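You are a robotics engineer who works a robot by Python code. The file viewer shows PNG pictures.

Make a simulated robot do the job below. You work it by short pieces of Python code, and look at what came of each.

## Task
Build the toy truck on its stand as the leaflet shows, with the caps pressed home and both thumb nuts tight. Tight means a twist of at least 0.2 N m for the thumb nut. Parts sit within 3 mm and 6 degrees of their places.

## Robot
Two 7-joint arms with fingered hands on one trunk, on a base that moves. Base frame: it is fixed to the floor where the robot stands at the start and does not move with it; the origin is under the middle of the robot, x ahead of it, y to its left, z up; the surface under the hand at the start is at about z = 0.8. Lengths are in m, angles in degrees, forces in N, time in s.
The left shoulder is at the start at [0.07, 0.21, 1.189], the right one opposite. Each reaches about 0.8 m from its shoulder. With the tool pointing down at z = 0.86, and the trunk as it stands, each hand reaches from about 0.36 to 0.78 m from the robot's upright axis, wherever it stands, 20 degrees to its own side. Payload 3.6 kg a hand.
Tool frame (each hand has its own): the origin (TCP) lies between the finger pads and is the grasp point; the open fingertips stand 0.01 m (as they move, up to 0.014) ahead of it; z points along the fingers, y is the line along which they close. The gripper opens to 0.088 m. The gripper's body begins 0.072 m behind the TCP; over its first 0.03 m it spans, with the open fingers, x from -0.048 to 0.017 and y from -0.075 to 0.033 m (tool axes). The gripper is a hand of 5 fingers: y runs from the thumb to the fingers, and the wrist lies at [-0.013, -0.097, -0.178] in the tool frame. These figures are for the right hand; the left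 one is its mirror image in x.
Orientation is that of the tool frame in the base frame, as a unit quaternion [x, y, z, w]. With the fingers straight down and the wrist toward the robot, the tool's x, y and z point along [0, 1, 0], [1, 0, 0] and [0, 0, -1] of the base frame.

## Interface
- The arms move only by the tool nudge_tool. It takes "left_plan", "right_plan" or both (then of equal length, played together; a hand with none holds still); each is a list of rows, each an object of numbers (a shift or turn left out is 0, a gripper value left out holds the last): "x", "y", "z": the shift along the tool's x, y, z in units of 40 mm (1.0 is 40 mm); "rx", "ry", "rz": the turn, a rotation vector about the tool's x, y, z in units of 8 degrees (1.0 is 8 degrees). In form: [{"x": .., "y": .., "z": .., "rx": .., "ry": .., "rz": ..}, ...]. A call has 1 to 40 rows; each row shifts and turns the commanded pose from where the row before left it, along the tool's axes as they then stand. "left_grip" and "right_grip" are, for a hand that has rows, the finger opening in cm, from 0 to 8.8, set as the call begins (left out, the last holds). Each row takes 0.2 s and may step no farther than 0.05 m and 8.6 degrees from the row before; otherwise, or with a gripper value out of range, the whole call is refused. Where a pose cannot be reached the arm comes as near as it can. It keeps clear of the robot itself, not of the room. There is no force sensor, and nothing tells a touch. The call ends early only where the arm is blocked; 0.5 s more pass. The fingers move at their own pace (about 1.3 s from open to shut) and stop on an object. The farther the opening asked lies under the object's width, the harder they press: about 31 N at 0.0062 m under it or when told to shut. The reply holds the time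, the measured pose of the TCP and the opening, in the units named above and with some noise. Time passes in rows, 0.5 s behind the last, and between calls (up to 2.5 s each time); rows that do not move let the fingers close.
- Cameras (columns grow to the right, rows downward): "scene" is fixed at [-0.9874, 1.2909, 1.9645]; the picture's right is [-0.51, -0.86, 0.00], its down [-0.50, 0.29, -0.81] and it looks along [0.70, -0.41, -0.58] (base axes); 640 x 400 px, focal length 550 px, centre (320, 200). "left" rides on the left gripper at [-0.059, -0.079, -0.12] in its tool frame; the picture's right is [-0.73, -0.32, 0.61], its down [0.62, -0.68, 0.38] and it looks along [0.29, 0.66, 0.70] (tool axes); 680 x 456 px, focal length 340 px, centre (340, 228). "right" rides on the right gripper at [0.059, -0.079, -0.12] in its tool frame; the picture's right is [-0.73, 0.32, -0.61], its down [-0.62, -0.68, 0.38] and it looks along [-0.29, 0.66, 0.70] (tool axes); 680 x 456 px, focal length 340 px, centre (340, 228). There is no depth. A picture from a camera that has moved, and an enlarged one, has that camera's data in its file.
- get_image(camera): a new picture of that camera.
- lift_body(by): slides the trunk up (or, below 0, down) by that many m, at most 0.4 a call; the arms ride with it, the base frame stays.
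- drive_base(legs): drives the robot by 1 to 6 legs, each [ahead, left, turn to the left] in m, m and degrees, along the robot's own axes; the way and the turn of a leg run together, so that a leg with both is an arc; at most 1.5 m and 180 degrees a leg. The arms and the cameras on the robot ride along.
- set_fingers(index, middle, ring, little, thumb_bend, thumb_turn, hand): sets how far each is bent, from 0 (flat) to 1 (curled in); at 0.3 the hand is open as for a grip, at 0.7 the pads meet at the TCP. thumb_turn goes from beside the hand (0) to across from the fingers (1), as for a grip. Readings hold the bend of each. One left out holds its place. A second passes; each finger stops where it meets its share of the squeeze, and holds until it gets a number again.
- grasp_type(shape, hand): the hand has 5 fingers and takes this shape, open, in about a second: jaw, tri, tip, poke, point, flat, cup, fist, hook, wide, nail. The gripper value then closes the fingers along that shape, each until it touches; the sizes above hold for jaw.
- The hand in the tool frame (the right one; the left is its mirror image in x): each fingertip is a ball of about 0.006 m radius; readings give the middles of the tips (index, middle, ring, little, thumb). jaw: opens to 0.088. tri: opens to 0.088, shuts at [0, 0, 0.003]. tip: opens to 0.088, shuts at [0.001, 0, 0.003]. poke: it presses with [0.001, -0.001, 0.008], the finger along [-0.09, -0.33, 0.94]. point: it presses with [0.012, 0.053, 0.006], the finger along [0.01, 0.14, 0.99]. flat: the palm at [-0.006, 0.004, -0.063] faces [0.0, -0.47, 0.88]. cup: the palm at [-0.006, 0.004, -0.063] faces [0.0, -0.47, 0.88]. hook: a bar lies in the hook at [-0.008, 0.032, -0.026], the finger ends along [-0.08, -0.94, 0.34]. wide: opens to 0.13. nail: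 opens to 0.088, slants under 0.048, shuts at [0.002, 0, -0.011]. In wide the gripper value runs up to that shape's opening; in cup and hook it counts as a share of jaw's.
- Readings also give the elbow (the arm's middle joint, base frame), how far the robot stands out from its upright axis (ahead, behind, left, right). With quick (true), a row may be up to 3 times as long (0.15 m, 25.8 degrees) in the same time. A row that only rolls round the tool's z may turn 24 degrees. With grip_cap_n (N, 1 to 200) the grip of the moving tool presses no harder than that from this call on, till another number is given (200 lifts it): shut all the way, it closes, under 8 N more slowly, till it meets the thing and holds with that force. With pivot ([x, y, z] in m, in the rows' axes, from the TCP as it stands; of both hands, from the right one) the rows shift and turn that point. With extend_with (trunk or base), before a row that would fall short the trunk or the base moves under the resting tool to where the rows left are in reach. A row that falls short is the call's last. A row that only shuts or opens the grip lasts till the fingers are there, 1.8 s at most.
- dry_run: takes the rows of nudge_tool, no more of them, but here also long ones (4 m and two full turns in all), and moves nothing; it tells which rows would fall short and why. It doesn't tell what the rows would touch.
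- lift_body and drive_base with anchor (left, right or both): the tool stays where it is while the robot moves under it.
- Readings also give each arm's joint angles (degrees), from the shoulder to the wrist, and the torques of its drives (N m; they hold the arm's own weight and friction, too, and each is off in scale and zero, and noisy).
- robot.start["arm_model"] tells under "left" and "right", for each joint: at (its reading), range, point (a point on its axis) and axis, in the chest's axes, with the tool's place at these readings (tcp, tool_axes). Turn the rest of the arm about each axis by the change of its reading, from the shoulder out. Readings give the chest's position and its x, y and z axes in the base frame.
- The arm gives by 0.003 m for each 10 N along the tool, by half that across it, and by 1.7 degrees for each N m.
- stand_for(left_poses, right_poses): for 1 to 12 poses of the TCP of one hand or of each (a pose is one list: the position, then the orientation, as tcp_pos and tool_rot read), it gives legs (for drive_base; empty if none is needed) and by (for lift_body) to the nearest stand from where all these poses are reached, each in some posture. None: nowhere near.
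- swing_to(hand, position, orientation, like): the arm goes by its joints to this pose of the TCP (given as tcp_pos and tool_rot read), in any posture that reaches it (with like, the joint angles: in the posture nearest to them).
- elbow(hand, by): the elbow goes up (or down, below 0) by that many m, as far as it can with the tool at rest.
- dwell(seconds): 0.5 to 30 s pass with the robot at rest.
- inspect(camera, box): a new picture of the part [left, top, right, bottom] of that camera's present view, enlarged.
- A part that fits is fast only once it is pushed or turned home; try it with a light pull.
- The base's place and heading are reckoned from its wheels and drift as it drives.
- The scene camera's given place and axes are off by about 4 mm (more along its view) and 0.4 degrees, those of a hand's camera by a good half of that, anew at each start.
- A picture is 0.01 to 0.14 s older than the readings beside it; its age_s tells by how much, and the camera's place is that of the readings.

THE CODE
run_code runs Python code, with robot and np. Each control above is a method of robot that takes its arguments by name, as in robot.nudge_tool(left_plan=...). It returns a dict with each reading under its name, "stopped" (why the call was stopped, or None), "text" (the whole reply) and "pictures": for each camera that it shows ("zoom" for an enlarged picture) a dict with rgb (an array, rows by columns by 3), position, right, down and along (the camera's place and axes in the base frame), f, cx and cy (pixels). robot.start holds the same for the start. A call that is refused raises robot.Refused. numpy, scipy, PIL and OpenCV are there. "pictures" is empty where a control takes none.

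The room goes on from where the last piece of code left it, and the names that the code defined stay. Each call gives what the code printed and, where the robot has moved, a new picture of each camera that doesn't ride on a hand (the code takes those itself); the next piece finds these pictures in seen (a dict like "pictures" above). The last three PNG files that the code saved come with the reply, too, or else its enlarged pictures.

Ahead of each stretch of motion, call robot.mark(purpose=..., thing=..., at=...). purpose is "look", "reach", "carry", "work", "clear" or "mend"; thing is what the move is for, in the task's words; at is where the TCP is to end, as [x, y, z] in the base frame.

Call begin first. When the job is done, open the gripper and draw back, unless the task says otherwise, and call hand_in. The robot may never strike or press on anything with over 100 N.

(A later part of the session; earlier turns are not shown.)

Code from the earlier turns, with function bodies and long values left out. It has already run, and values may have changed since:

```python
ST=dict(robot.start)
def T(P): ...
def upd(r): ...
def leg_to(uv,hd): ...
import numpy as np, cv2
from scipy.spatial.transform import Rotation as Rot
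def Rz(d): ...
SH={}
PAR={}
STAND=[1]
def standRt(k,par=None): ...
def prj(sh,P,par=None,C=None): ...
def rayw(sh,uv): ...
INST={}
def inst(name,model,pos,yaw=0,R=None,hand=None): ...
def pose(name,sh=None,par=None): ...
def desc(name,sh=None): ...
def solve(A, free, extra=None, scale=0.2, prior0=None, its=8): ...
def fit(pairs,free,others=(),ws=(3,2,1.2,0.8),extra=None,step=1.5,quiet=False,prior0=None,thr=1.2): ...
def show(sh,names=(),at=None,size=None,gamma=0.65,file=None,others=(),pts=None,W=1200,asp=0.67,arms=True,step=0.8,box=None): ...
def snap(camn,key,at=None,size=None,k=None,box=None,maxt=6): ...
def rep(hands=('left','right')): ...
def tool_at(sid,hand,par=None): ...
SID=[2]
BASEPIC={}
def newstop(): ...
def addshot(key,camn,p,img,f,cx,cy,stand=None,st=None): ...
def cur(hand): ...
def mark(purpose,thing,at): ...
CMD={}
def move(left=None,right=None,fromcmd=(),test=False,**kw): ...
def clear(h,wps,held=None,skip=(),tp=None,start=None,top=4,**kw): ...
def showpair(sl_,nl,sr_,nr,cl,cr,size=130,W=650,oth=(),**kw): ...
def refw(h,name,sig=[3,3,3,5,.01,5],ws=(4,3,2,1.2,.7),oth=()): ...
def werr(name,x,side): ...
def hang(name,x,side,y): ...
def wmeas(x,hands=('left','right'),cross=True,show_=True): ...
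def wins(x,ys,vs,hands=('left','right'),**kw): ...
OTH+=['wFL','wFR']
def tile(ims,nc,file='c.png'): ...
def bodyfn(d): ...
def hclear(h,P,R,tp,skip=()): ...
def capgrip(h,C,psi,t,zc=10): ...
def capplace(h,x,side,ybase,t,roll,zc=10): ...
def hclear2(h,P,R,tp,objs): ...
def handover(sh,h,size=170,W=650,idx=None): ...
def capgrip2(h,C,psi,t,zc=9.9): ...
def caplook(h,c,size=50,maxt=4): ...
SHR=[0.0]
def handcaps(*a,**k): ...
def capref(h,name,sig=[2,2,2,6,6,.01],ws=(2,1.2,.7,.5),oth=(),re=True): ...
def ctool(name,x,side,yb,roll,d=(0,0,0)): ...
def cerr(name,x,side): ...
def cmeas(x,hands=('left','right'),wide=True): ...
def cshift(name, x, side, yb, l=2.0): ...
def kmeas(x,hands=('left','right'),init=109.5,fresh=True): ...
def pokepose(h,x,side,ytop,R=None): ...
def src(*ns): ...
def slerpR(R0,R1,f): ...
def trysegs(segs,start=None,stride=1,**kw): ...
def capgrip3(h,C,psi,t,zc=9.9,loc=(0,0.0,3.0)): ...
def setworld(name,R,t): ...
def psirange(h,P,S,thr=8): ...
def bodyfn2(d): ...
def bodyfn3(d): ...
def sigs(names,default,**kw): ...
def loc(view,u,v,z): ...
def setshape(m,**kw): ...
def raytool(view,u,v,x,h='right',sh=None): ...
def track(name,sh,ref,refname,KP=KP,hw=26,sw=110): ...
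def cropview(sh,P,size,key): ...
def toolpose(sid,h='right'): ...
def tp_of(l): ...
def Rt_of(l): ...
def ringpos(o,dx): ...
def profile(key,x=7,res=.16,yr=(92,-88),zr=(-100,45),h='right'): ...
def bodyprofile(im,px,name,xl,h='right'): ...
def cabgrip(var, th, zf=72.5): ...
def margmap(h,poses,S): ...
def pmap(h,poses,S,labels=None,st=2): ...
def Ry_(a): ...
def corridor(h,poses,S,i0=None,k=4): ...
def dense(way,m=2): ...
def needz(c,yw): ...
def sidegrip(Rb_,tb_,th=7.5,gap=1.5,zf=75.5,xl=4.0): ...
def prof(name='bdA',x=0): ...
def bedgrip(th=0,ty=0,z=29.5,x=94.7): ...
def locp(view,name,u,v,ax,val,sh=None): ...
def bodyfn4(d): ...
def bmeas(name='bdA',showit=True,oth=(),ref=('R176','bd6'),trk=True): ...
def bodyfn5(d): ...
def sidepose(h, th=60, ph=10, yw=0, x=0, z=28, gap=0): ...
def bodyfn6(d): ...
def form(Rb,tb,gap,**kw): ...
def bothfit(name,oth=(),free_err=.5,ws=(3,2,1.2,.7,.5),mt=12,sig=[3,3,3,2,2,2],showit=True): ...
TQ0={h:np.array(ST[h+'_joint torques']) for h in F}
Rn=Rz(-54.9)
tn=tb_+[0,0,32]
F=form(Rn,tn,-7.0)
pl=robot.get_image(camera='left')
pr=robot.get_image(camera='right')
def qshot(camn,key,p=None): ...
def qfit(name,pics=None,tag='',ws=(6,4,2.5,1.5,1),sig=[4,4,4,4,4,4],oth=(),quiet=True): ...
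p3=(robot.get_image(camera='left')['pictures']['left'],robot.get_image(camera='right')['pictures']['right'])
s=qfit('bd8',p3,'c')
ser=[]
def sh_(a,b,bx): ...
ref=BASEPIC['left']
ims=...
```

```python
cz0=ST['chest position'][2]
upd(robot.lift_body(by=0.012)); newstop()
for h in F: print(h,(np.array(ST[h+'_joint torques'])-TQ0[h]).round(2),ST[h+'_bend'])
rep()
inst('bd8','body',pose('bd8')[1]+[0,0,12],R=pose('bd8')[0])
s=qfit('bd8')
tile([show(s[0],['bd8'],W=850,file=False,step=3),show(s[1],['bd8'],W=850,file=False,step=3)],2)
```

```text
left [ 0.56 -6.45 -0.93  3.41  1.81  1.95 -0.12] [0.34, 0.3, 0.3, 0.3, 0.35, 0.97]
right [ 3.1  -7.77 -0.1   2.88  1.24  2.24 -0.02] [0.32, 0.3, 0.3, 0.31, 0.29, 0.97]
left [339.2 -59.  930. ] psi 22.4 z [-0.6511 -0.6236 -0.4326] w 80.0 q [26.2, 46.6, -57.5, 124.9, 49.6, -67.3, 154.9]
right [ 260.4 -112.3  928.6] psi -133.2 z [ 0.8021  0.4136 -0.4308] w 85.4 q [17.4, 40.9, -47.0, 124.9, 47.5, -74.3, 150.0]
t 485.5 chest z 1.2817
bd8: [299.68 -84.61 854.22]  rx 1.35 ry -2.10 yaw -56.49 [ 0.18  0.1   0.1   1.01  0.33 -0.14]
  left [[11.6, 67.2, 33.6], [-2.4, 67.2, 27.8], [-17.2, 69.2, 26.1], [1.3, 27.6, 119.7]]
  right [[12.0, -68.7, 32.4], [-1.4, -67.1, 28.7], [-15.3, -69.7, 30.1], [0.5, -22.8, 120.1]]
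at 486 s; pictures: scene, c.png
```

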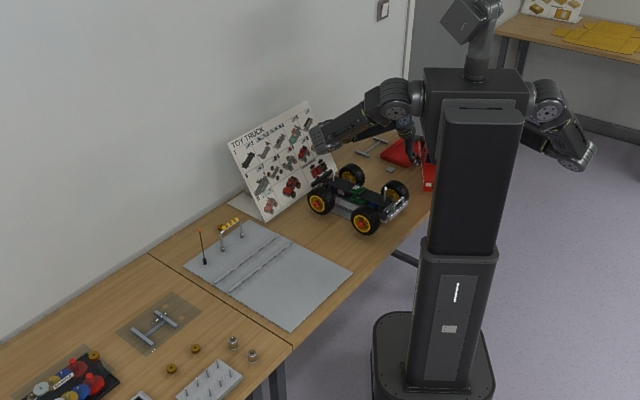

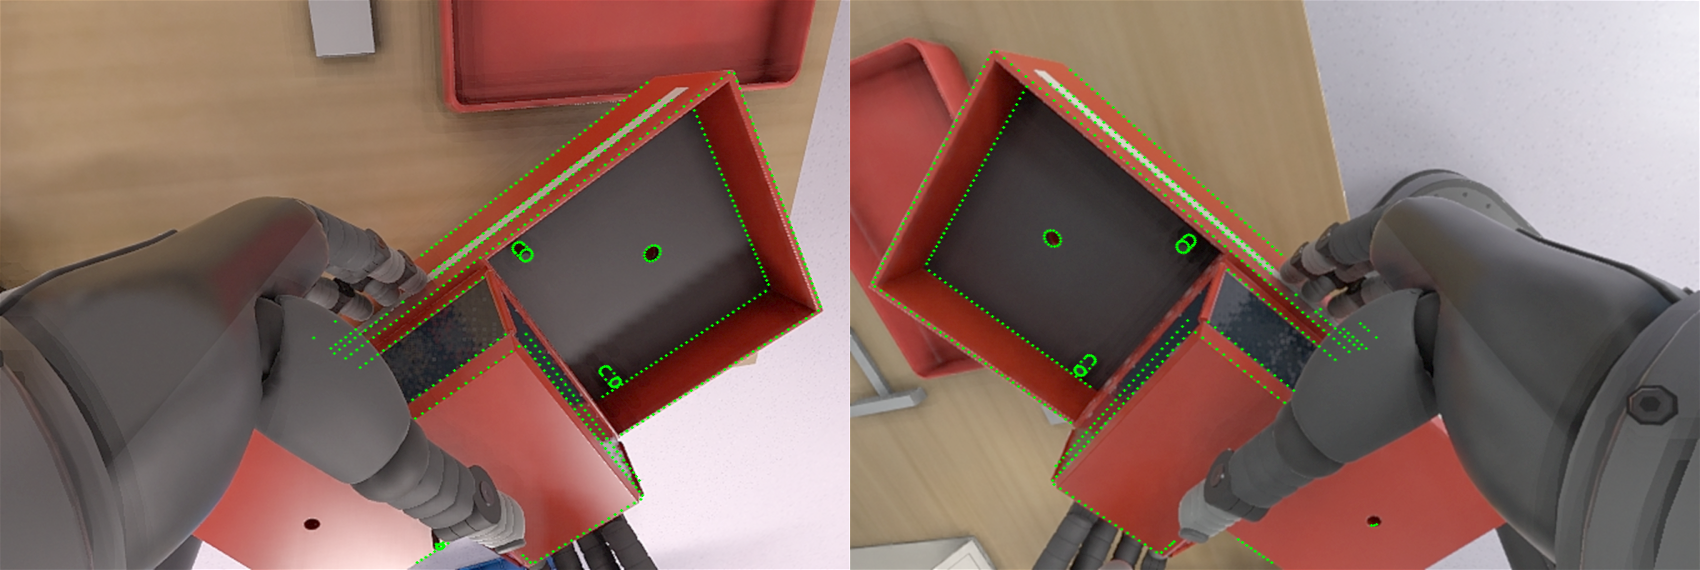

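```python
mark('carry','red body',[418.8+20,262.5+45,1043])
upd(robot.lift_body(by=0.113)); newstop()
for h in F: print(h,(np.array(ST[h+'_joint torques'])-TQ0[h]).round(2),ST[h+'_bend'])
rep()
inst('bd8','body',pose('bd8')[1]+[0,0,113],R=pose('bd8')[0])
s=qfit('bd8')
tile([show(s[0],['bd8'],W=850,file=False,step=3),show(s[1],['bd8'],W=850,file=False,step=3)],2)
print(PAR['stand4'],ST['robot x, y, heading'],ST['trunk travel left (down, up)']); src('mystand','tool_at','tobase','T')
```

```text
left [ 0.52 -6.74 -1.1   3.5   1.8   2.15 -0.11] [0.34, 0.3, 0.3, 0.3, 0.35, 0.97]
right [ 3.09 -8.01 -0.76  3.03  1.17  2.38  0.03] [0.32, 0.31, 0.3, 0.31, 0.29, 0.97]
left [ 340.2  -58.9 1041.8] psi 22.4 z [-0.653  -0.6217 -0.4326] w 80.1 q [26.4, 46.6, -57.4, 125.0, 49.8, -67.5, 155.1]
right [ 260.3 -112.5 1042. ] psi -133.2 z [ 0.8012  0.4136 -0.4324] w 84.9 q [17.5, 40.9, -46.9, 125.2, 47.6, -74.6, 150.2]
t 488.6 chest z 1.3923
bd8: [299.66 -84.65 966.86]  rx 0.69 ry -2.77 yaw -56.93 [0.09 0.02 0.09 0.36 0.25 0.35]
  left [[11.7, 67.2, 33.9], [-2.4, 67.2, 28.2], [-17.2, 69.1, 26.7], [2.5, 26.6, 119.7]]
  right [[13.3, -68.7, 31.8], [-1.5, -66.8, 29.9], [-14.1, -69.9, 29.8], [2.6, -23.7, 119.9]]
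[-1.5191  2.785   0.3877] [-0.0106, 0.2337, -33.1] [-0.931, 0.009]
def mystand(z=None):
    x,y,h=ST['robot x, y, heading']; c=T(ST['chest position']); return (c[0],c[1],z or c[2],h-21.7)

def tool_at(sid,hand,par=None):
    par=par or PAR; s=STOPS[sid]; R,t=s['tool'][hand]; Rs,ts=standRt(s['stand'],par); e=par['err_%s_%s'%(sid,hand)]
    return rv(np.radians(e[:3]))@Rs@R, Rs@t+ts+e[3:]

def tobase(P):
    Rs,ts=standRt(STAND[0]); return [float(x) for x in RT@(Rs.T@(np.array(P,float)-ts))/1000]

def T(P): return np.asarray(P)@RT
at 490 s; pictures: scene, c.png
```

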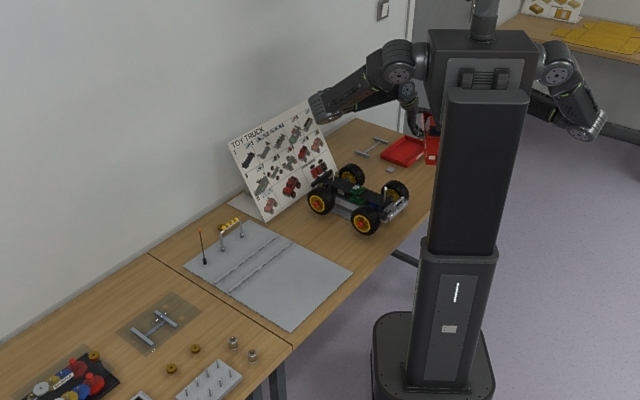

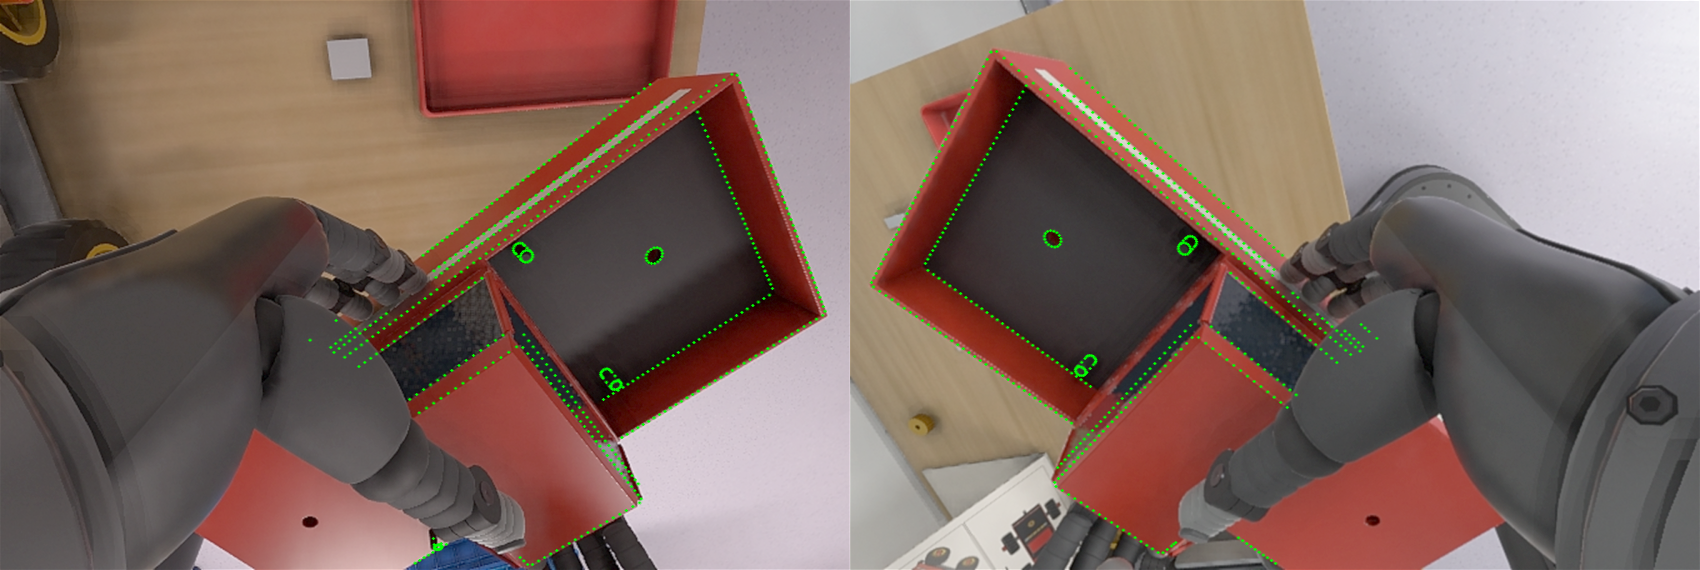

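```python
def baseW():
    x,y,h=ST['robot x, y, heading']; Rs,ts=standRt(STAND[0]); return Rs@Rz(h-21.7), Rs@(T([x,y,0])*1000)+ts
Rf,tf=Rn.copy(),tn+[0,0,125.]
B0=baseW(); Rb,tb=pose('bd8'); relf=(B0[0].T@Rf,B0[0].T@(tf-B0[1])); relb=(B0[0].T@Rb,B0[0].T@(tb-B0[1]))
yawb=np.degrees(np.arctan2(relb[0][1,0],relb[0][0,0])); print('body in base',relb[1].round(1),yawb)
hdW=-yawb-0.3; pW=np.array([418.8,262.5,0])-Rz(hdW)@(relb[1]*[1,1,0]); Rs,ts=standRt(STAND[0]); pO=Rs.T@(pW-ts); hdO=hdW-PAR['stand4'][2]
leg=leg_to(pO[:2]/1000,hdO); print(pW,hdW,leg)
upd(robot.drive_base(legs=[leg]))
STAND[0]=5; PAR['stand5']=PAR['stand4'].copy(); newstop()
for h in F: print(h,(np.array(ST[h+'_joint torques'])-TQ0[h]).round(2),ST[h+'_bend'])
rep(); B1=baseW(); print(B1[1],ST['robot x, y, heading'])
inst('bd8','body',B1[0]@relb[1]+B1[1],R=B1[0]@relb[0])
s=qfit('bd8')
tile([show(s[0],['bd8','ch','wRL','wFL'],W=850,file=False,step=3),show(s[1],['bd8','ch','wRR','wFR'],W=850,file=False,step=3)],2)
```

```text
body in base [379.6   4.3 966.9] -2.5173882303913717
[ 39.6843 243.547    0.    ] 2.217388230391372 [-0.043413825016786846, 0.004274179286796871, 56.629691089828086]
left [ 0.08 -7.02 -1.13  3.23  1.78  2.24 -0.14] [0.34, 0.3, 0.3, 0.3, 0.35, 0.97]
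right [ 2.66 -7.54 -0.51  2.97  1.22  2.41 -0.02] [0.31, 0.3, 0.3, 0.31, 0.29, 0.97]
left [ 420.3  314.  1043. ] psi 79.8 z [ 0.1699 -0.8856 -0.4324] w 79.6 q [26.5, 46.6, -57.4, 125.1, 49.8, -67.6, 155.1]
right [ 422.   219.4 1042.2] psi -75.9 z [ 0.087   0.8978 -0.4318] w 85.3 q [17.6, 40.9, -46.9, 125.2, 47.6, -74.7, 150.2]
t 504.3 chest z 1.3915
[ 41.1241 248.391    0.    ] [-0.0522, 0.2463, 24.3]
bd8: [420.   270.87 968.15]  rx -0.79 ry -3.02 yaw 0.41 [ 0.03 -0.13  0.01  0.44 -1.   -1.09]
  left [[12.4, 59.9, 33.9], [-1.7, 60.1, 28.3], [-16.5, 62.1, 26.9], [3.3, 17.2, 118.7]]
  right [[12.7, -71.2, 30.1], [-0.3, -69.7, 27.7], [-14.7, -72.2, 28.3], [2.7, -28.7, 119.6]]
at 505 s; pictures: scene, c.png
```

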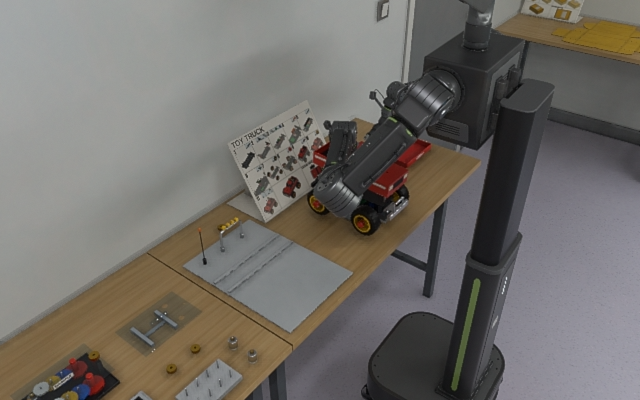

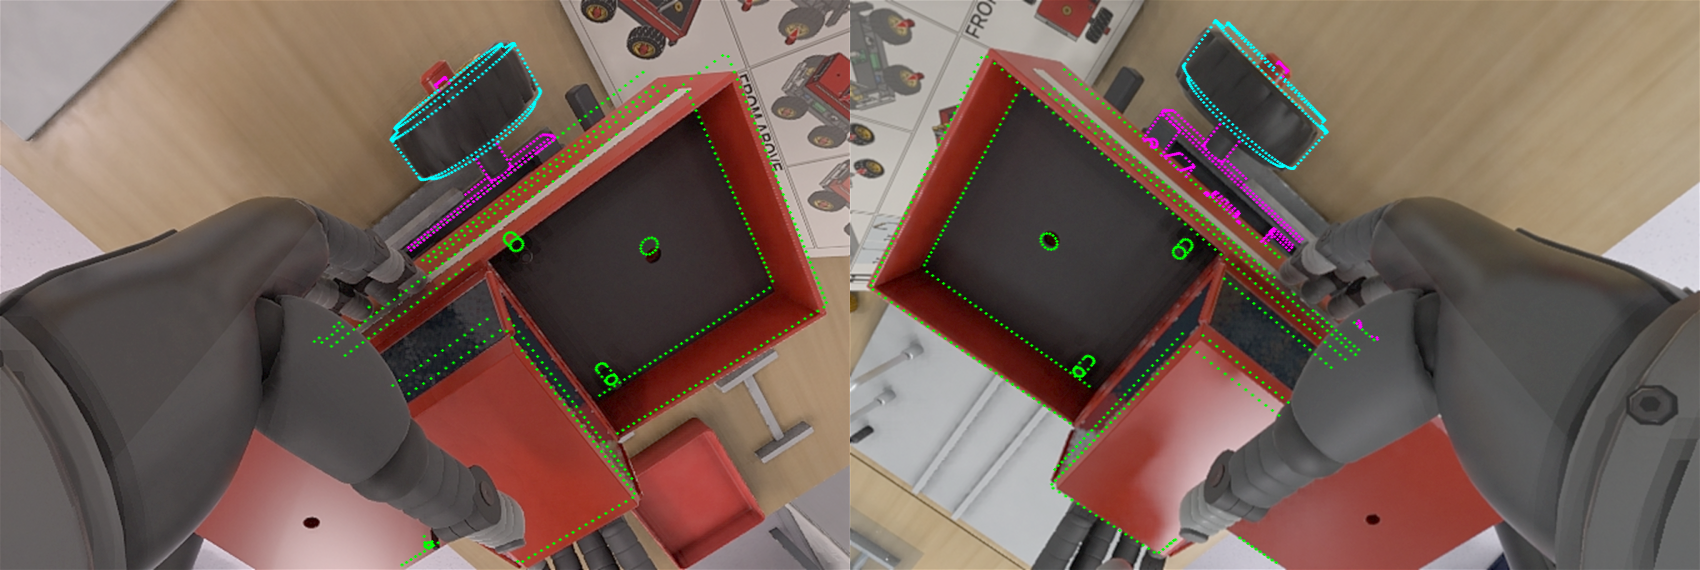

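```python
for h in('left','right'): PAR['err_%d_%s'%(SID[0],h)][:]=0
# body from the hands' poses at the previous stop
Rb0,tb0=B0[0]@relb[0],B0[0]@relb[1]+B0[1]
est=[]
for h in('left','right'):
    R0,t0=tool_at(SID[0]-1,h); R1,t1=cur(h); est.append((R1@R0.T@Rb0,R1@R0.T@(tb0-t0)+t1))
inst('bd8','body',(est[0][1]+est[1][1])/2,R=slerpR(est[0][0],est[1][0],.5))
print(desc('bd8'))
sL='L%d'%SID[0]; sR='R%d'%SID[0]; snap('left',sL,box=[130,10,680,456],maxt=12); snap('right',sR,box=[0,10,550,456],maxt=12)
print([k for k in INST if k.startswith(('w','k'))])
tile([show(sL,['bd8','ch','wRL','wFL','rbA'],W=850,file=False,step=3),show(sR,['bd8','ch','wRR','wFR','rbA'],W=850,file=False,step=3)],2)
```

```text
bd8: [419.95 266.81 967.62]  rx 0.71 ry -2.76 yaw 0.31
['w1', 'w2', 'w3', 'w4', 'wRL', 'wRLf', 'wRR', 'wRRf', 'wFL', 'wFLf', 'wFR', 'wFRf', 'kRL', 'kRR', 'kFL', 'kFR']
at 518 s; pictures: c.png
```

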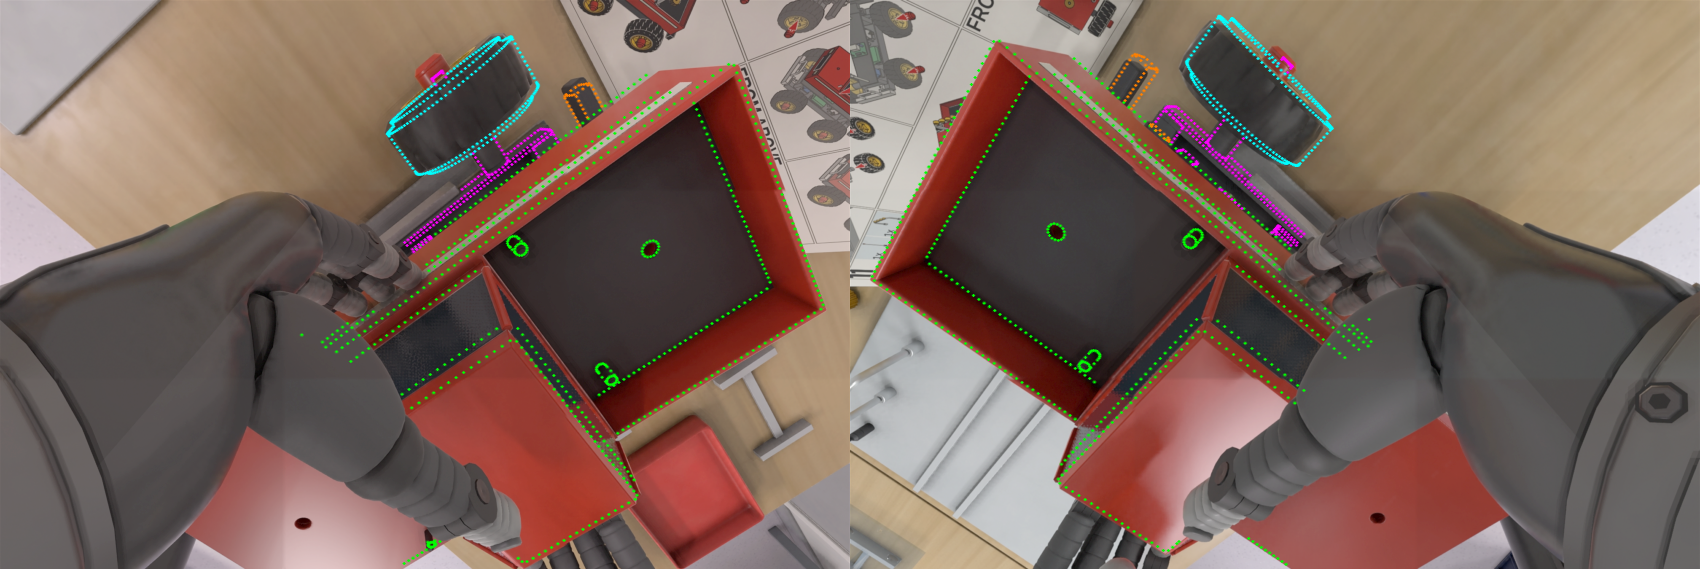

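```python
print(SID,sL,sR,ST['t'])
kL,kR='err_%d_left'%SID[0],'err_%d_right'%SID[0]
inst('bo','bobs',pose('bd8')[1],R=pose('bd8')[0])
prs=[('ch',sL),('ch',sR),('wRL',sL),('wRR',sR),('rbA',sL),('rbA',sR)]
fit(prs,{'stand5':[10,10,2]},ws=(6,4,2.5,1.5,1),others=['ch','bd8','bo']+OTH)
print(PAR['stand5'],PAR['stand4'])
tile([show(sL,['ch','wRL','rbA','kRL'],W=850,file=False,step=2,at=[500,350,860],size=150,others=['bd8']),show(sR,['ch','wRR','rbA','kRR'],W=850,file=False,step=2,at=[500,175,860],size=150,others=['bd8'])],2)
```

```text
[195] L195 R195 504.3
  ch/L195 n=311/327 med=0.18 in0.3=66%
  ch/R195 n=323/454 med=0.49 in0.3=34%
  wRL/L195 n=392/534 med=0.21 in0.3=61%
  wRR/R195 n=281/539 med=0.45 in0.3=37%
  rbA/L195 n=64/73 med=0.50 in0.3=28%
  rbA/R195 n=76/127 med=0.46 in0.3=31%
[-2.6231  1.8212 -1.0786] [-1.5191  2.785   0.3877]
at 518 s; pictures: c.png
```

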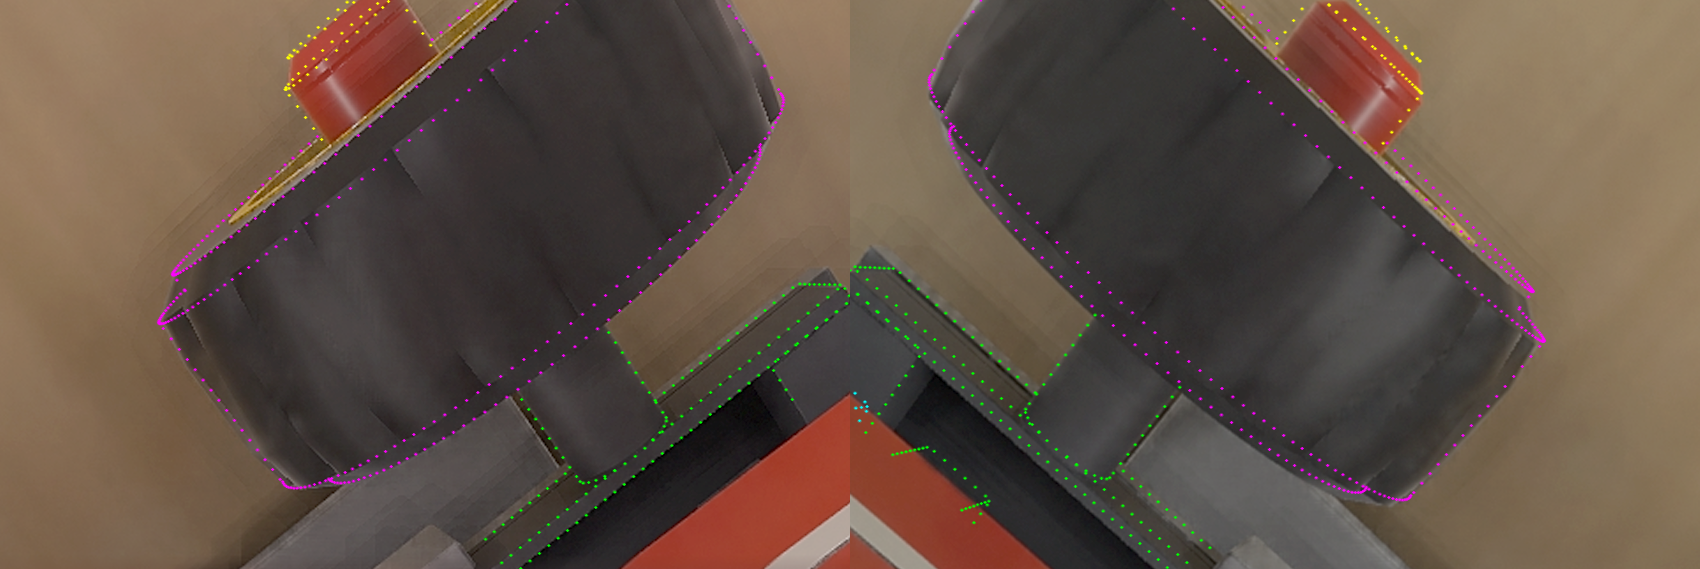

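```python
print({k:v['model'] for k,v in INST.items() if not v['hand']})
for s_ in (sL,sR):
    for nm in ['roll','ant','nut1','nut2','tray']:
        print(s_,nm,(prj(s_+'_',pose(nm)[1][None])).round(0))
tile([show(sL+'_',['roll','ant','nut1','nut2','tray'],W=850,file=False,step=3),show(sR+'_',['roll','ant','nut1','nut2','tray'],W=850,file=False,step=3)],2)
```

```text
{'ch': 'chassis', 'rb': 'rb', 'fb': 'fb', 'bat': 'bat', 'mot': 'mot', 'servo': 'servo', 'clamp': 'clamp', 'deck': 'deck', 'capA': 'cap', 'nut1': 'nut', 'rb2': 'rb', 'capB': 'cap2', 'rb3': 'rb', 'rb4': 'rb', 'fb2': 'fb', 'fbA': 'fb', 'rb5': 'rb', 'w1': 'wobs', 'w2': 'wobs', 'w3': 'wobs', 'w4': 'wobs', 'leaf': 'leaf', 'table': 'table', 'roll': 'roll', 'ant': 'ant', 'capC': 'cap', 'capD': 'cap2', 'nut2': 'nut', 'rbA': 'rb', 'bat2': 'bat', 'batA': 'bat', 'motA': 'mot', 'svA': 'servo', 'cl': 'clamp3', 'clA': 'clamp3', 'dk': 'deck', 'dkA': 'deck', 'pc': 'pcb2', 'pcA': 'pcb2', 'pq1': 'pcb2', 'pq2': 'pcb2', 'dq': 'deck', 'pq3': 'pcb2', 'f1': 'wface', 'f2': 'wface', 'b4': 'wback', 'f4': 'wface', 'f3': 'wface', 'wRL': 'wobs', 'wRLf': 'wface', 'wRR': 'wobs', 'wRRf': 'wface', 'wFL': 'wobs', 'wFLf': 'wface', 'wFR': 'wobs', 'wFRf': 'wface', 'bo': 'bobs', 'tray': 'trayo', 'qA': 'cap2', 'qC': 'cap2', 'kRL': 'cap2', 'kRR': 'cap2', 'kFL': 'cap2', 'kFR': 'cap2', 'bd': 'body', 'bd2': 'body', 'bd3': 'body', 'bd4': 'body', 'bd5': 'body', 'bd6': 'body', 'bdr': 'body', 'bd7': 'body', 'bd8': 'body'}
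L195 roll [[ 228. -438.]]
L195 ant [[  61. -755.]]
L195 nut1 [[673. 179.]]
L195 nut2 [[ 368. -474.]]
L195 tray [[269. 267.]]
R195 roll [[ 48. 302.]]
R195 ant [[ 21. 348.]]
R195 nut1 [[ 197. -318.]]
R195 nut2 [[  2. 245.]]
R195 tray [[520. 161.]]
at 518 s; pictures: c.png
```

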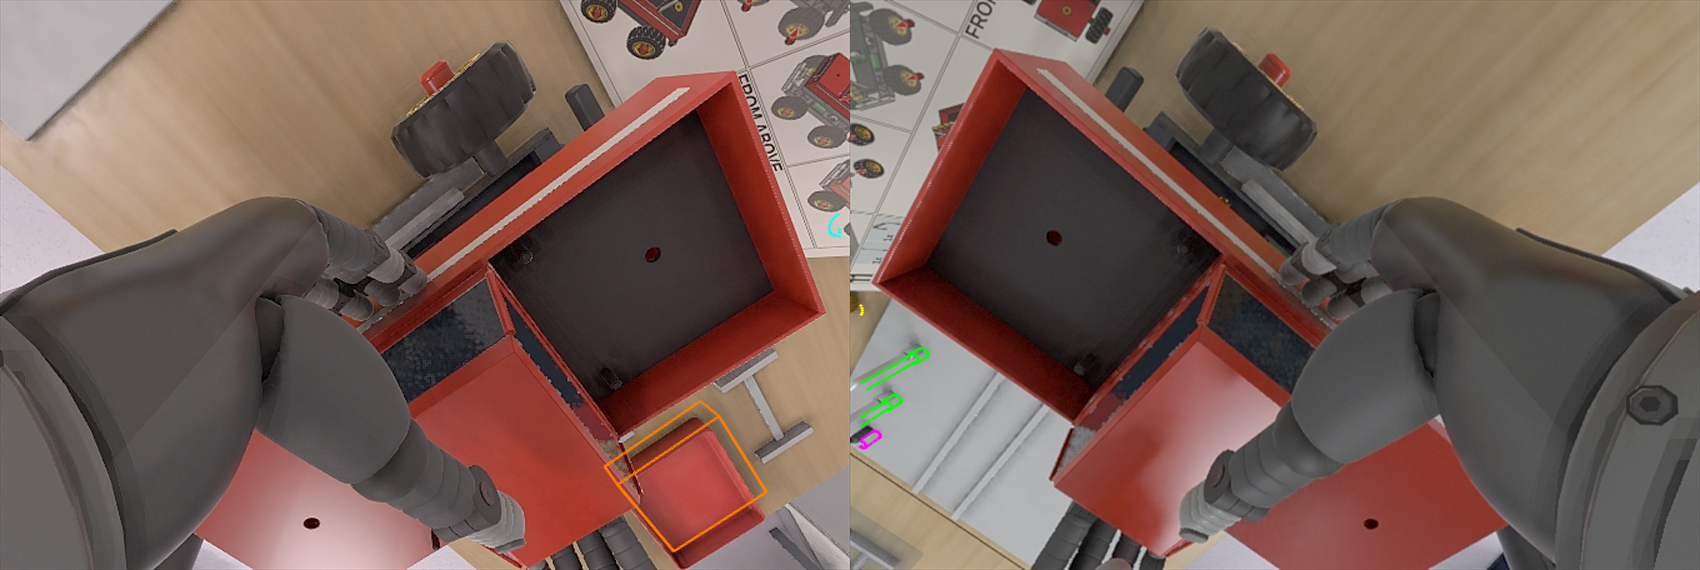

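```python
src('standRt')
PAR['stand5']=PAR['stand4'].copy()
for k in (kL,kR): PAR[k][:]=0
prs=[('ch',sL),('ch',sR),('wRL',sL),('wRR',sR),('rbA',sL),('rbA',sR),('roll',sR),('ant',sR),('nut2',sR),('kRL',sL),('kRR',sR)]
fit(prs,{'stand5':[10,10,.5],kL:[.15,.15,.15,.7,.7,.7],kR:[.15,.15,.15,.7,.7,.7]},ws=(6,4,2.5,1.5,1),others=['ch','bd8','bo']+OTH)
print(PAR['stand5'],PAR[kL].round(2),PAR[kR].round(2))
tile([show(sL,['ch','wRL','rbA','kRL'],W=600,file=False,step=2,at=[500,350,860],size=190,others=['bd8']),show(sR,['ch','wRR','rbA','kRR'],W=600,file=False,step=2,at=[500,175,860],size=190,others=['bd8']),show(sR,['roll','ant','nut2'],W=600,file=False,step=2,at=[640,680,830],size=260,others=['bd8'])],3)
```

```text
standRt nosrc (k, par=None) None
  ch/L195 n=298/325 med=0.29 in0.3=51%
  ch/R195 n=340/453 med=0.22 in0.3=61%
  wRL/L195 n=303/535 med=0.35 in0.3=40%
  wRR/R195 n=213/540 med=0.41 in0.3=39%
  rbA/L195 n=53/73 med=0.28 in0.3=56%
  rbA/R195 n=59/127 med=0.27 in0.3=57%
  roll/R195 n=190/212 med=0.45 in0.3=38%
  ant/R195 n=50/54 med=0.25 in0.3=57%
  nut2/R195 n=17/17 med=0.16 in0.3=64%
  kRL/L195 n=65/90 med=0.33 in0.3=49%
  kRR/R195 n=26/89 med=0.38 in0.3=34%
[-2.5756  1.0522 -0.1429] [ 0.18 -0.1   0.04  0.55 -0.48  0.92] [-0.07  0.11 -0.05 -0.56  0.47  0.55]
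at 518 s; pictures: c.png
```

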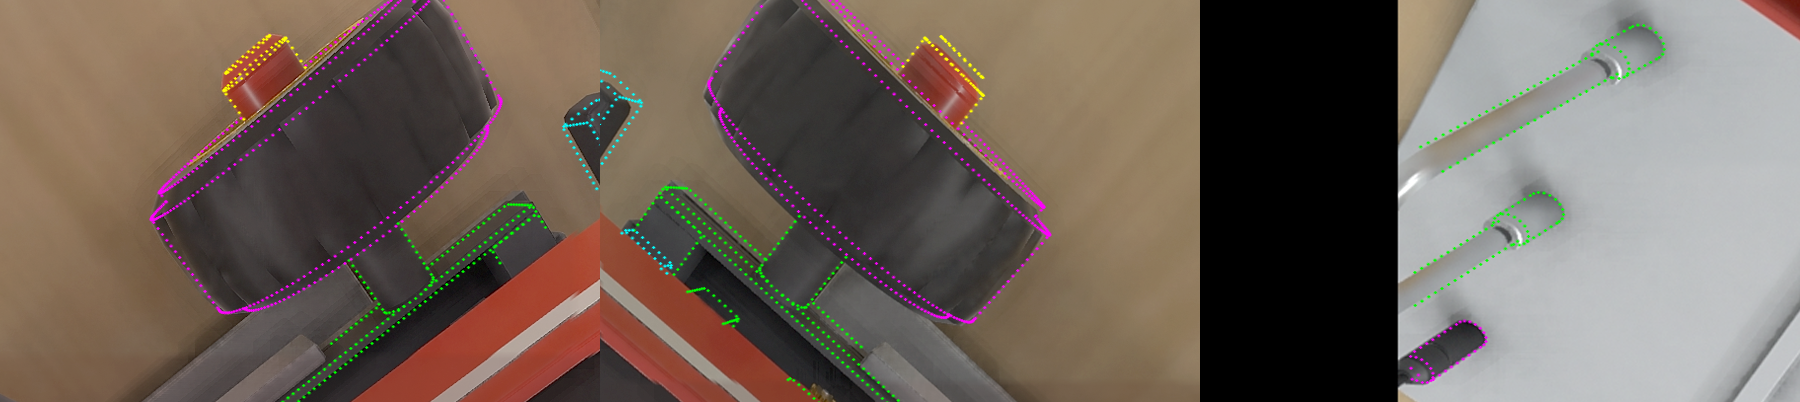

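```python
prs=[('ch',sL),('ch',sR),('roll',sR),('ant',sR),('nut2',sR),('kRL',sL),('rbA',sL),('rbA',sR)]
fit(prs,{'stand5':[10,10,.5],kL:[.15,.15,.15,.7,.7,.7],kR:[.15,.15,.15,.7,.7,.7]},ws=(2,1.5,1),others=['ch','bd8','bo']+OTH,quiet=True)
print(PAR['stand5'],PAR[kL].round(2),PAR[kR].round(2))
POSTF=np.array([418.78-105,262.48,947.7]); POSTR=np.array([418.78+105,262.48,922.])
HF=np.array([-105,0,44.9]); HR=np.array([105,0,21.3])
def avgfit(name,n=4,init=None,ws=(4,2.5,1.5,1),pr=True):
    out=[]
    pics=[(robot.get_image(camera='left')['pictures']['left'],robot.get_image(camera='right')['pictures']['right']) for i in range(n)]
    R0,t0=init or pose(name)
    for i,pp in enumerate(pics):
        a=qshot('left','qL%d_%d'%(SID[0],i),pp[0]); b=qshot('right','qR%d_%d'%(SID[0],i),pp[1]); inst(name,'body',t0,R=R0)
        fit([(name,a),(name,b)],{'pose_'+name:[3,3,3,3,3,3]},ws=ws,others=[name],quiet=True); R_,t_=pose(name); out.append((R_,t_))
        if pr: print(desc(name),'front',(R_@HF+t_-POSTF).round(1),'rear',(R_@HR+t_-POSTR).round(1))
    Rm=Rot.from_matrix([o[0] for o in out]).mean().as_matrix(); tm=np.mean([o[1] for o in out],0); inst(name,'body',tm,R=Rm)
    print('MEAN',desc(name),'front',(Rm@HF+tm-POSTF).round(1),'rear',(Rm@HR+tm-POSTR).round(1))
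    for h in('left','right'): Rt,tt=cur(h); print(' ',h,((np.array(ST[h+'_fingertips'])*1000@Rt.T+tt-tm)@Rm).round(1)[[0,1,2]].tolist())
    return a,b
est=[]
for h in('left','right'):
    R0,t0=tool_at(SID[0]-1,h); R1,t1=cur(h); est.append((R1@R0.T@Rb0,R1@R0.T@(tb0-t0)+t1))
inst('bd8','body',(est[0][1]+est[1][1])/2,R=slerpR(est[0][0],est[1][0],.5)); print(desc('bd8'))
SHR[0]=8
s=avgfit('bd8')
tile([show(s[0],['bd8'],W=850,file=False,step=3),show(s[1],['bd8'],W=850,file=False,step=3)],2)
```

```text
[-2.6449  1.1781 -0.371 ] [ 0.17 -0.1  -0.23  0.27 -0.48  0.77] [-0.08  0.12  0.18 -0.28  0.48  0.62]
bd8: [418.72 265.21 968.21]  rx 0.76 ry -2.75 yaw -0.47
bd8: [418.87 265.5  969.1 ]  rx 0.21 ry -3.35 yaw -0.28 front [-2.3  3.4 60.1] rear [-1.3  2.4 74.5]
bd8: [418.85 265.55 969.06]  rx 0.20 ry -3.33 yaw -0.30 front [-2.4  3.5 60.1] rear [-1.4  2.5 74.4]
bd8: [418.83 265.56 969.04]  rx 0.21 ry -3.34 yaw -0.31 front [-2.4  3.5 60. ] rear [-1.4  2.4 74.4]
bd8: [418.54 265.66 969.29]  rx 0.16 ry -3.21 yaw -0.41 front [-2.6  3.8 60.5] rear [-1.6  2.4 74.4]
MEAN bd8: [418.77 265.57 969.12]  rx 0.20 ry -3.31 yaw -0.32 front [-2.4  3.5 60.2] rear [-1.4  2.4 74.4]
  left [[12.8, 64.7, 33.7], [-1.3, 64.9, 28.2], [-16.2, 66.9, 26.8]]
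  right [[13.2, -67.7, 29.9], [0.2, -66.4, 27.6], [-14.2, -68.9, 28.3]]
at 522 s; pictures: c.png
```

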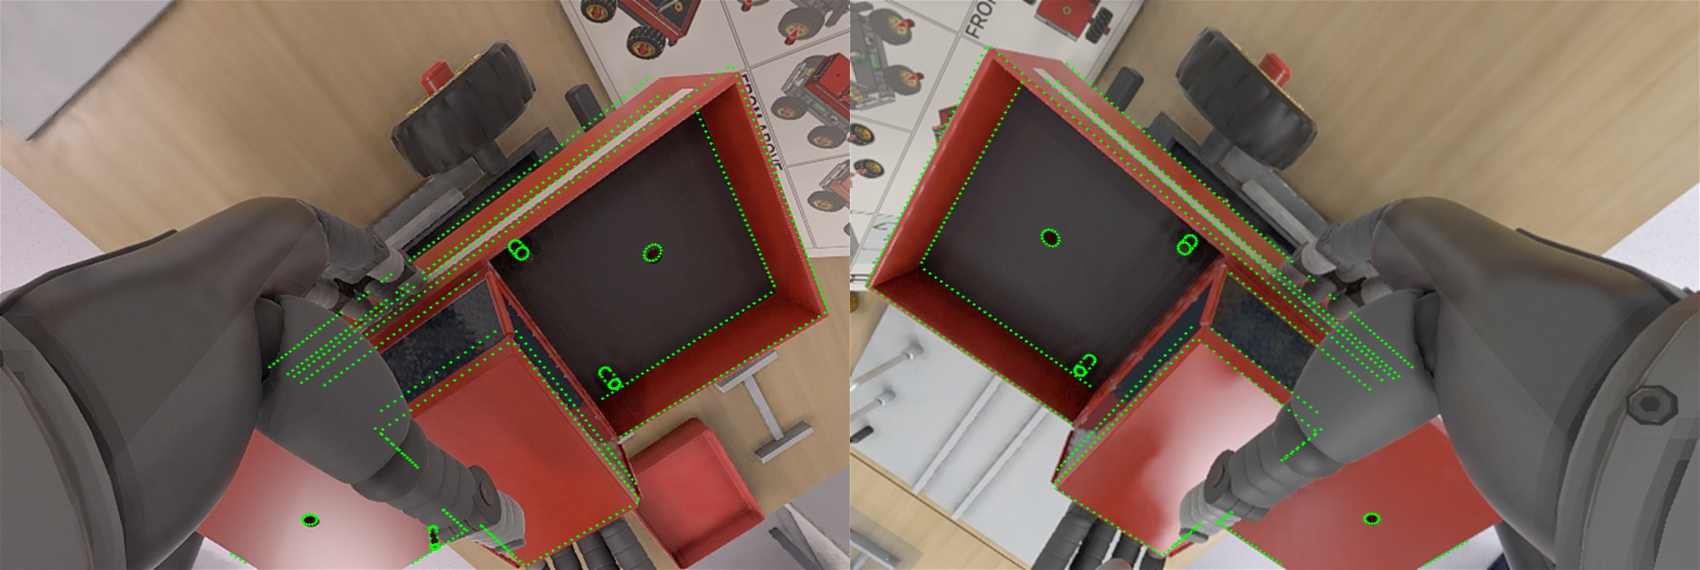

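```python
SHR[0]=4
def jointfit(name,a,b,extra=(),ws=(2.5,1.5,1,.7),chs=None,quiet=True):
    kL,kR='err_%d_left'%SID[0],'err_%d_right'%SID[0]; cl,cr=chs or (a,b)
    prs=[(name,a),(name,b),('ch',cl),('ch',cr),('roll',cr),('ant',cr),('kRL',cl),('rbA',cl),('rbA',cr)]+list(extra)
    fit(prs,{'pose_'+name:[3,3,3,3,3,3],kL:[.25,.25,.25,1.2,1.2,1.2],kR:[.25,.25,.25,1.2,1.2,1.2]},ws=ws,others=['ch',name]+OTH,quiet=quiet)
    R_,t_=pose(name); print(desc(name),'front',(R_@HF+t_-POSTF).round(1),'rear',(R_@HR+t_-POSTR).round(1),PAR[kL].round(2),PAR[kR].round(2))
    for h in('left','right'): Rt,tt=cur(h); print(' ',h,((np.array(ST[h+'_fingertips'])*1000@Rt.T+tt-t_)@R_).round(1)[[0,1,2]].tolist())
jointfit('bd8',s[0],s[1],ws=(5,3,2,1.5,1,.7),quiet=False)
tile([show(s[0],['bd8','ch'],W=850,file=False,step=3),show(s[1],['bd8','ch','roll'],W=850,file=False,step=3)],2)
```

```text
bd8/qL195_3 n=727/1243 med=0.20 in0.3=65%
  bd8/qR195_3 n=1024/1209 med=0.18 in0.3=65%
  ch/qL195_3 n=384/478 med=0.16 in0.3=70%
  ch/qR195_3 n=362/572 med=0.48 in0.3=31%
  roll/qR195_3 n=208/208 med=0.62 in0.3=31%
  ant/qR195_3 n=45/45 med=0.30 in0.3=48%
  kRL/qL195_3 n=76/90 med=0.42 in0.3=38%
  rbA/qL195_3 n=77/82 med=0.28 in0.3=55%
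  rbA/qR195_3 n=70/106 med=0.49 in0.3=44%
bd8: [418.34 265.87 969.66]  rx 0.21 ry -3.59 yaw -0.70 front [-3.   4.5 60.2] rear [-2.   2.1 75.5] [ 0.44 -0.33 -0.28 -0.46 -1.14  0.96] [-0.14  0.35  0.19  0.53  0.55  1.31]
  left [[12.4, 64.0, 33.5], [-1.7, 64.1, 27.9], [-16.6, 66.1, 26.6]]
  right [[14.8, -67.9, 29.9], [1.8, -66.6, 27.7], [-12.6, -69.2, 28.5]]
at 522 s; pictures: c.png
```

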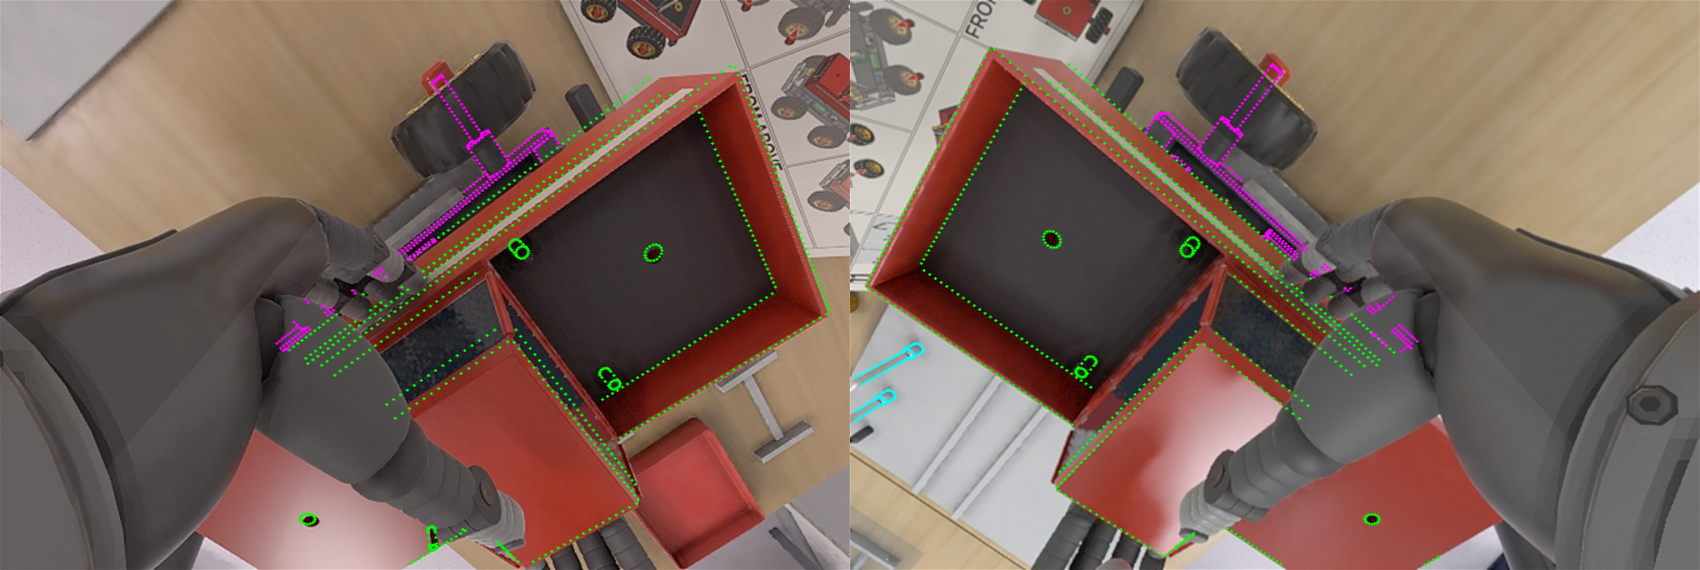

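```python
def blob(sh,uv,r=16,dark=True):
    im=SH[sh]['img'].astype(np.float32); k=SH[sh]['f']/340; r=int(r*k/2); x,y=int(uv[0]),int(uv[1]); P=im[max(0,y-r):y+r,max(0,x-r):x+r]
    bg=np.median(P.reshape(-1,3),0); d=np.linalg.norm(cv2.GaussianBlur(P,(0,0),.4*k)-bg,axis=2); m=(d>.5*d.max()).astype(np.uint8)
    n,lab,st,ce=cv2.connectedComponentsWithStats(m); i=1+np.argmax(st[1:,4]); mm=(lab==i).astype(np.uint8)
    hull=cv2.convexHull(cv2.findNonZero(mm)); M=cv2.moments(hull); return np.array([M['m10']/M['m00']+max(0,x-r)+.5,M['m01']/M['m00']+max(0,y-r)+.5]),st[i,4]
def holeobs(name,shs):
    R_,t_=pose(name); o=[]
    for sh in shs:
        for l in (HF,HR):
            uv=prj(sh,(R_@l+t_)[None])[0]; c,a=blob(sh,uv,r=24); o.append((sh,c,l)); 
    return o
def holefit(name,shs,sig=[4,4,4,.3,4,4]):
    O=holeobs(name,shs)
    def f(par):
        r=[]
        for sh,uv,l in O:
            R,t=pose(name,sh,par); t0,d=rayw(sh,uv); r.extend(np.cross(R@l+t-t0,d)/0.3)
        return np.array(r)
    solve([],{'pose_'+name:sig},[(f,{'pose_'+name})],its=15); return (f(PAR).reshape(-1,3)*.3)
for k in (kL,kR): PAR[k][:]=0
fit([('ch',sL),('ch',sR),('roll',sR),('ant',sR),('nut2',sR),('kRL',sL),('rbA',sL),('rbA',sR)],{kL:[.15,.15,.15,.7,.7,.7],kR:[.15,.15,.15,.7,.7,.7]},ws=(2,1.5,1),others=['ch','bd8','bo']+OTH,quiet=True)
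inst('bd8','body',(est[0][1]+est[1][1])/2,R=slerpR(est[0][0],est[1][0],.5))
print(holefit('bd8',s).round(2)); R_,t_=pose('bd8'); print(desc('bd8'),'front',(R_@HF+t_-POSTF).round(1),'rear',(R_@HR+t_-POSTR).round(1),PAR[kL].round(2),PAR[kR].round(2))
jointfit('bd8',s[0],s[1],ws=(1.5,1,.7),chs=(sL,sR),quiet=False)
tile([show(s[0],['bd8'],W=850,file=False,step=3),show(s[1],['bd8'],W=850,file=False,step=3)],2)
```

```text
[[-0.28 -0.36  0.51]
 [-0.23  0.2  -0.23]
 [ 0.32 -0.22 -0.44]
 [ 0.19  0.45  0.37]]
bd8: [418.66 265.45 969.71]  rx 0.76 ry -3.51 yaw -0.55 front [-2.7  3.4 60.4] rear [-1.6  1.7 75.4] [ 0.02 -0.09 -0.24  0.31 -0.15  0.21] [-0.08  0.07  0.1  -0.35  0.67  0.24]
  bd8/qL195_3 n=1070/1248 med=0.20 in0.3=64%
  bd8/qR195_3 n=957/1212 med=0.22 in0.3=64%
  ch/L195 n=417/535 med=0.12 in0.3=77%
  ch/R195 n=330/576 med=0.21 in0.3=65%
  roll/R195 n=188/212 med=0.43 in0.3=39%
  ant/R195 n=51/55 med=0.41 in0.3=39%
  kRL/L195 n=65/90 med=0.24 in0.3=60%
  rbA/L195 n=48/98 med=0.30 in0.3=50%
  rbA/R195 n=43/107 med=0.31 in0.3=44%
bd8: [418.68 265.74 969.41]  rx 0.53 ry -3.41 yaw -0.62 front [-2.6  4.  60.3] rear [-1.6  1.9 74.9] [-0.59 -0.16 -0.19  0.14  1.75  0.23] [0.   0.34 0.18 0.47 0.1  0.98]
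  left [[12.4, 66.5, 32.3], [-1.7, 66.5, 26.7], [-16.5, 68.4, 25.3]]
  right [[14.3, -67.9, 30.2], [1.2, -66.7, 27.9], [-13.2, -69.3, 28.7]]
at 522 s; pictures: c.png
```

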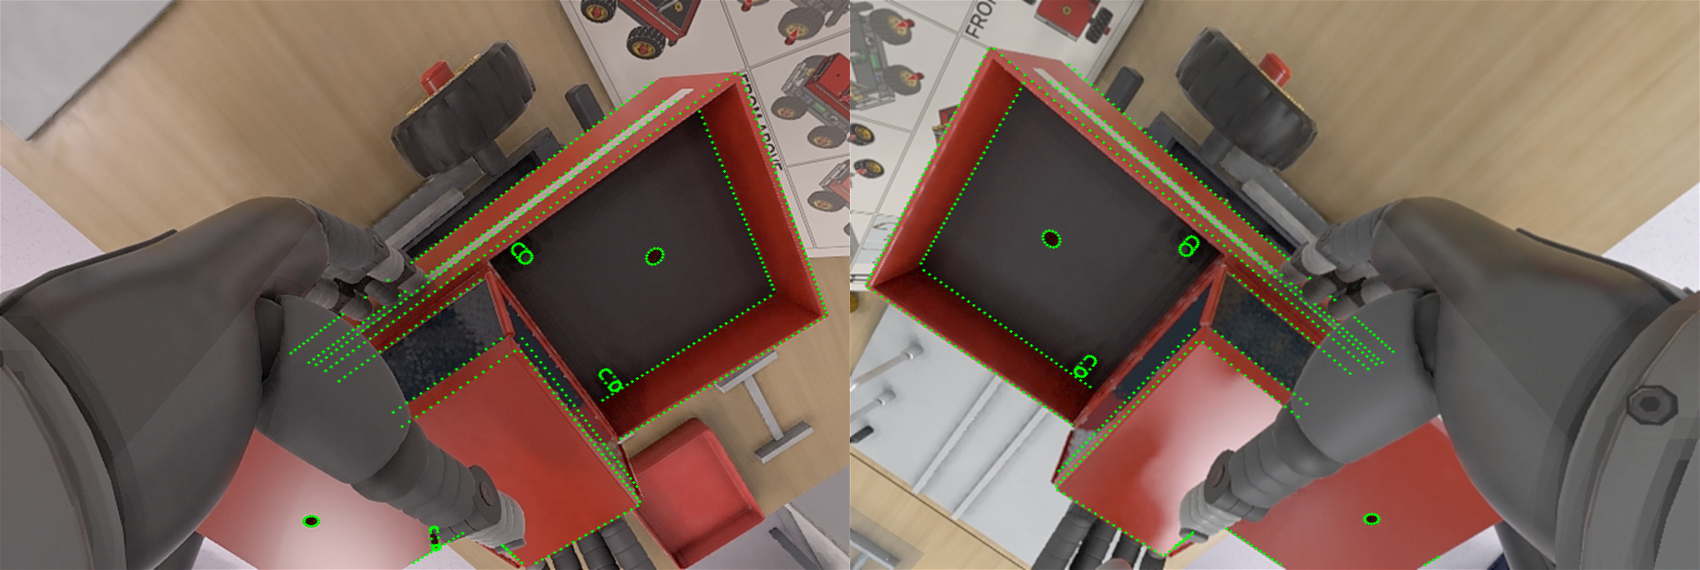

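```python
B1=baseW(); Rf,tf=B1[0]@relf[0],B1[0]@relf[1]+B1[1]; GAP=-7.0
F=form(Rf,tf,GAP)
for h in F: CMD[h]=(F[h][1],F[h][0]); print(h,'cmd-cur',(F[h][0]-cur(h)[1]).round(1))
def shiftpair(dR,piv,dt,n=3,gap=None,test=False):
    global Rf,tf,GAP
    Rf2,tf2=dR@Rf,dR@(tf-piv)+piv+dt; g=GAP if gap is None else gap; F=form(Rf2,tf2,g)
    r=move(left=[F['left']],right=[F['right']],n=n,fromcmd=['left','right'],test=test,quiet=True)
    if not test: Rf,tf,GAP=Rf2,tf2,g
    return r
def trunk(dz):
    global tf
    upd(robot.lift_body(by=dz/1000)); newstop(); tf=tf+[0,0,dz]
    for h in('left','right'): CMD[h]=(CMD[h][0],CMD[h][1]+[0,0,dz])
Rb,tb=pose('bd8'); Rg=Ry_(-1.6)
mid=(HF+HR)/2; tg=np.array([418.78,262.48,(Rb@mid+tb)[2]])-Rg@mid
dR=Rg@Rb.T; print(np.degrees(Rot.from_matrix(dR).as_rotvec()).round(2),(tg-tb).round(2))
# check the hands against the wheels at the seated height
Fs=form(np.eye(3),np.array([418.78,262.48,887.]),0)
for h in Fs: print(h,clear(h,[Fs[h]],start=(Fs[h][1],Fs[h][0]+[0,0,30])))
```

```text
left cmd-cur [-1.2 -2.   0.1]
right cmd-cur [0.5 8.2 0.1]
[-0.52  1.81  0.59] [ 1.02 -3.26 -0.05]
clear: hand-wFL 30.5 @3/3 [36.0, 49.0, -16.0]; hand-dkA 39.6 @3/3 [9.0, 49.0, 3.0]; hand-pcA 41.1 @3/3 [9.0, 49.0, 3.0]; hand-ch 44.1 @3/3 [24.0, 51.0, -0.0]
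left None
clear: hand-wFR 31.3 @3/3 [-36.0, 46.0, -16.0]; hand-dkA 41.1 @3/3 [-9.0, 50.0, 3.0]; hand-wRR 42.8 @3/3 [5.0, 49.0, 1.0]; hand-pcA 43.6 @3/3 [-9.0, 50.0, 3.0]
right None
at 522 s; pictures: none, as the robot has not moved
```

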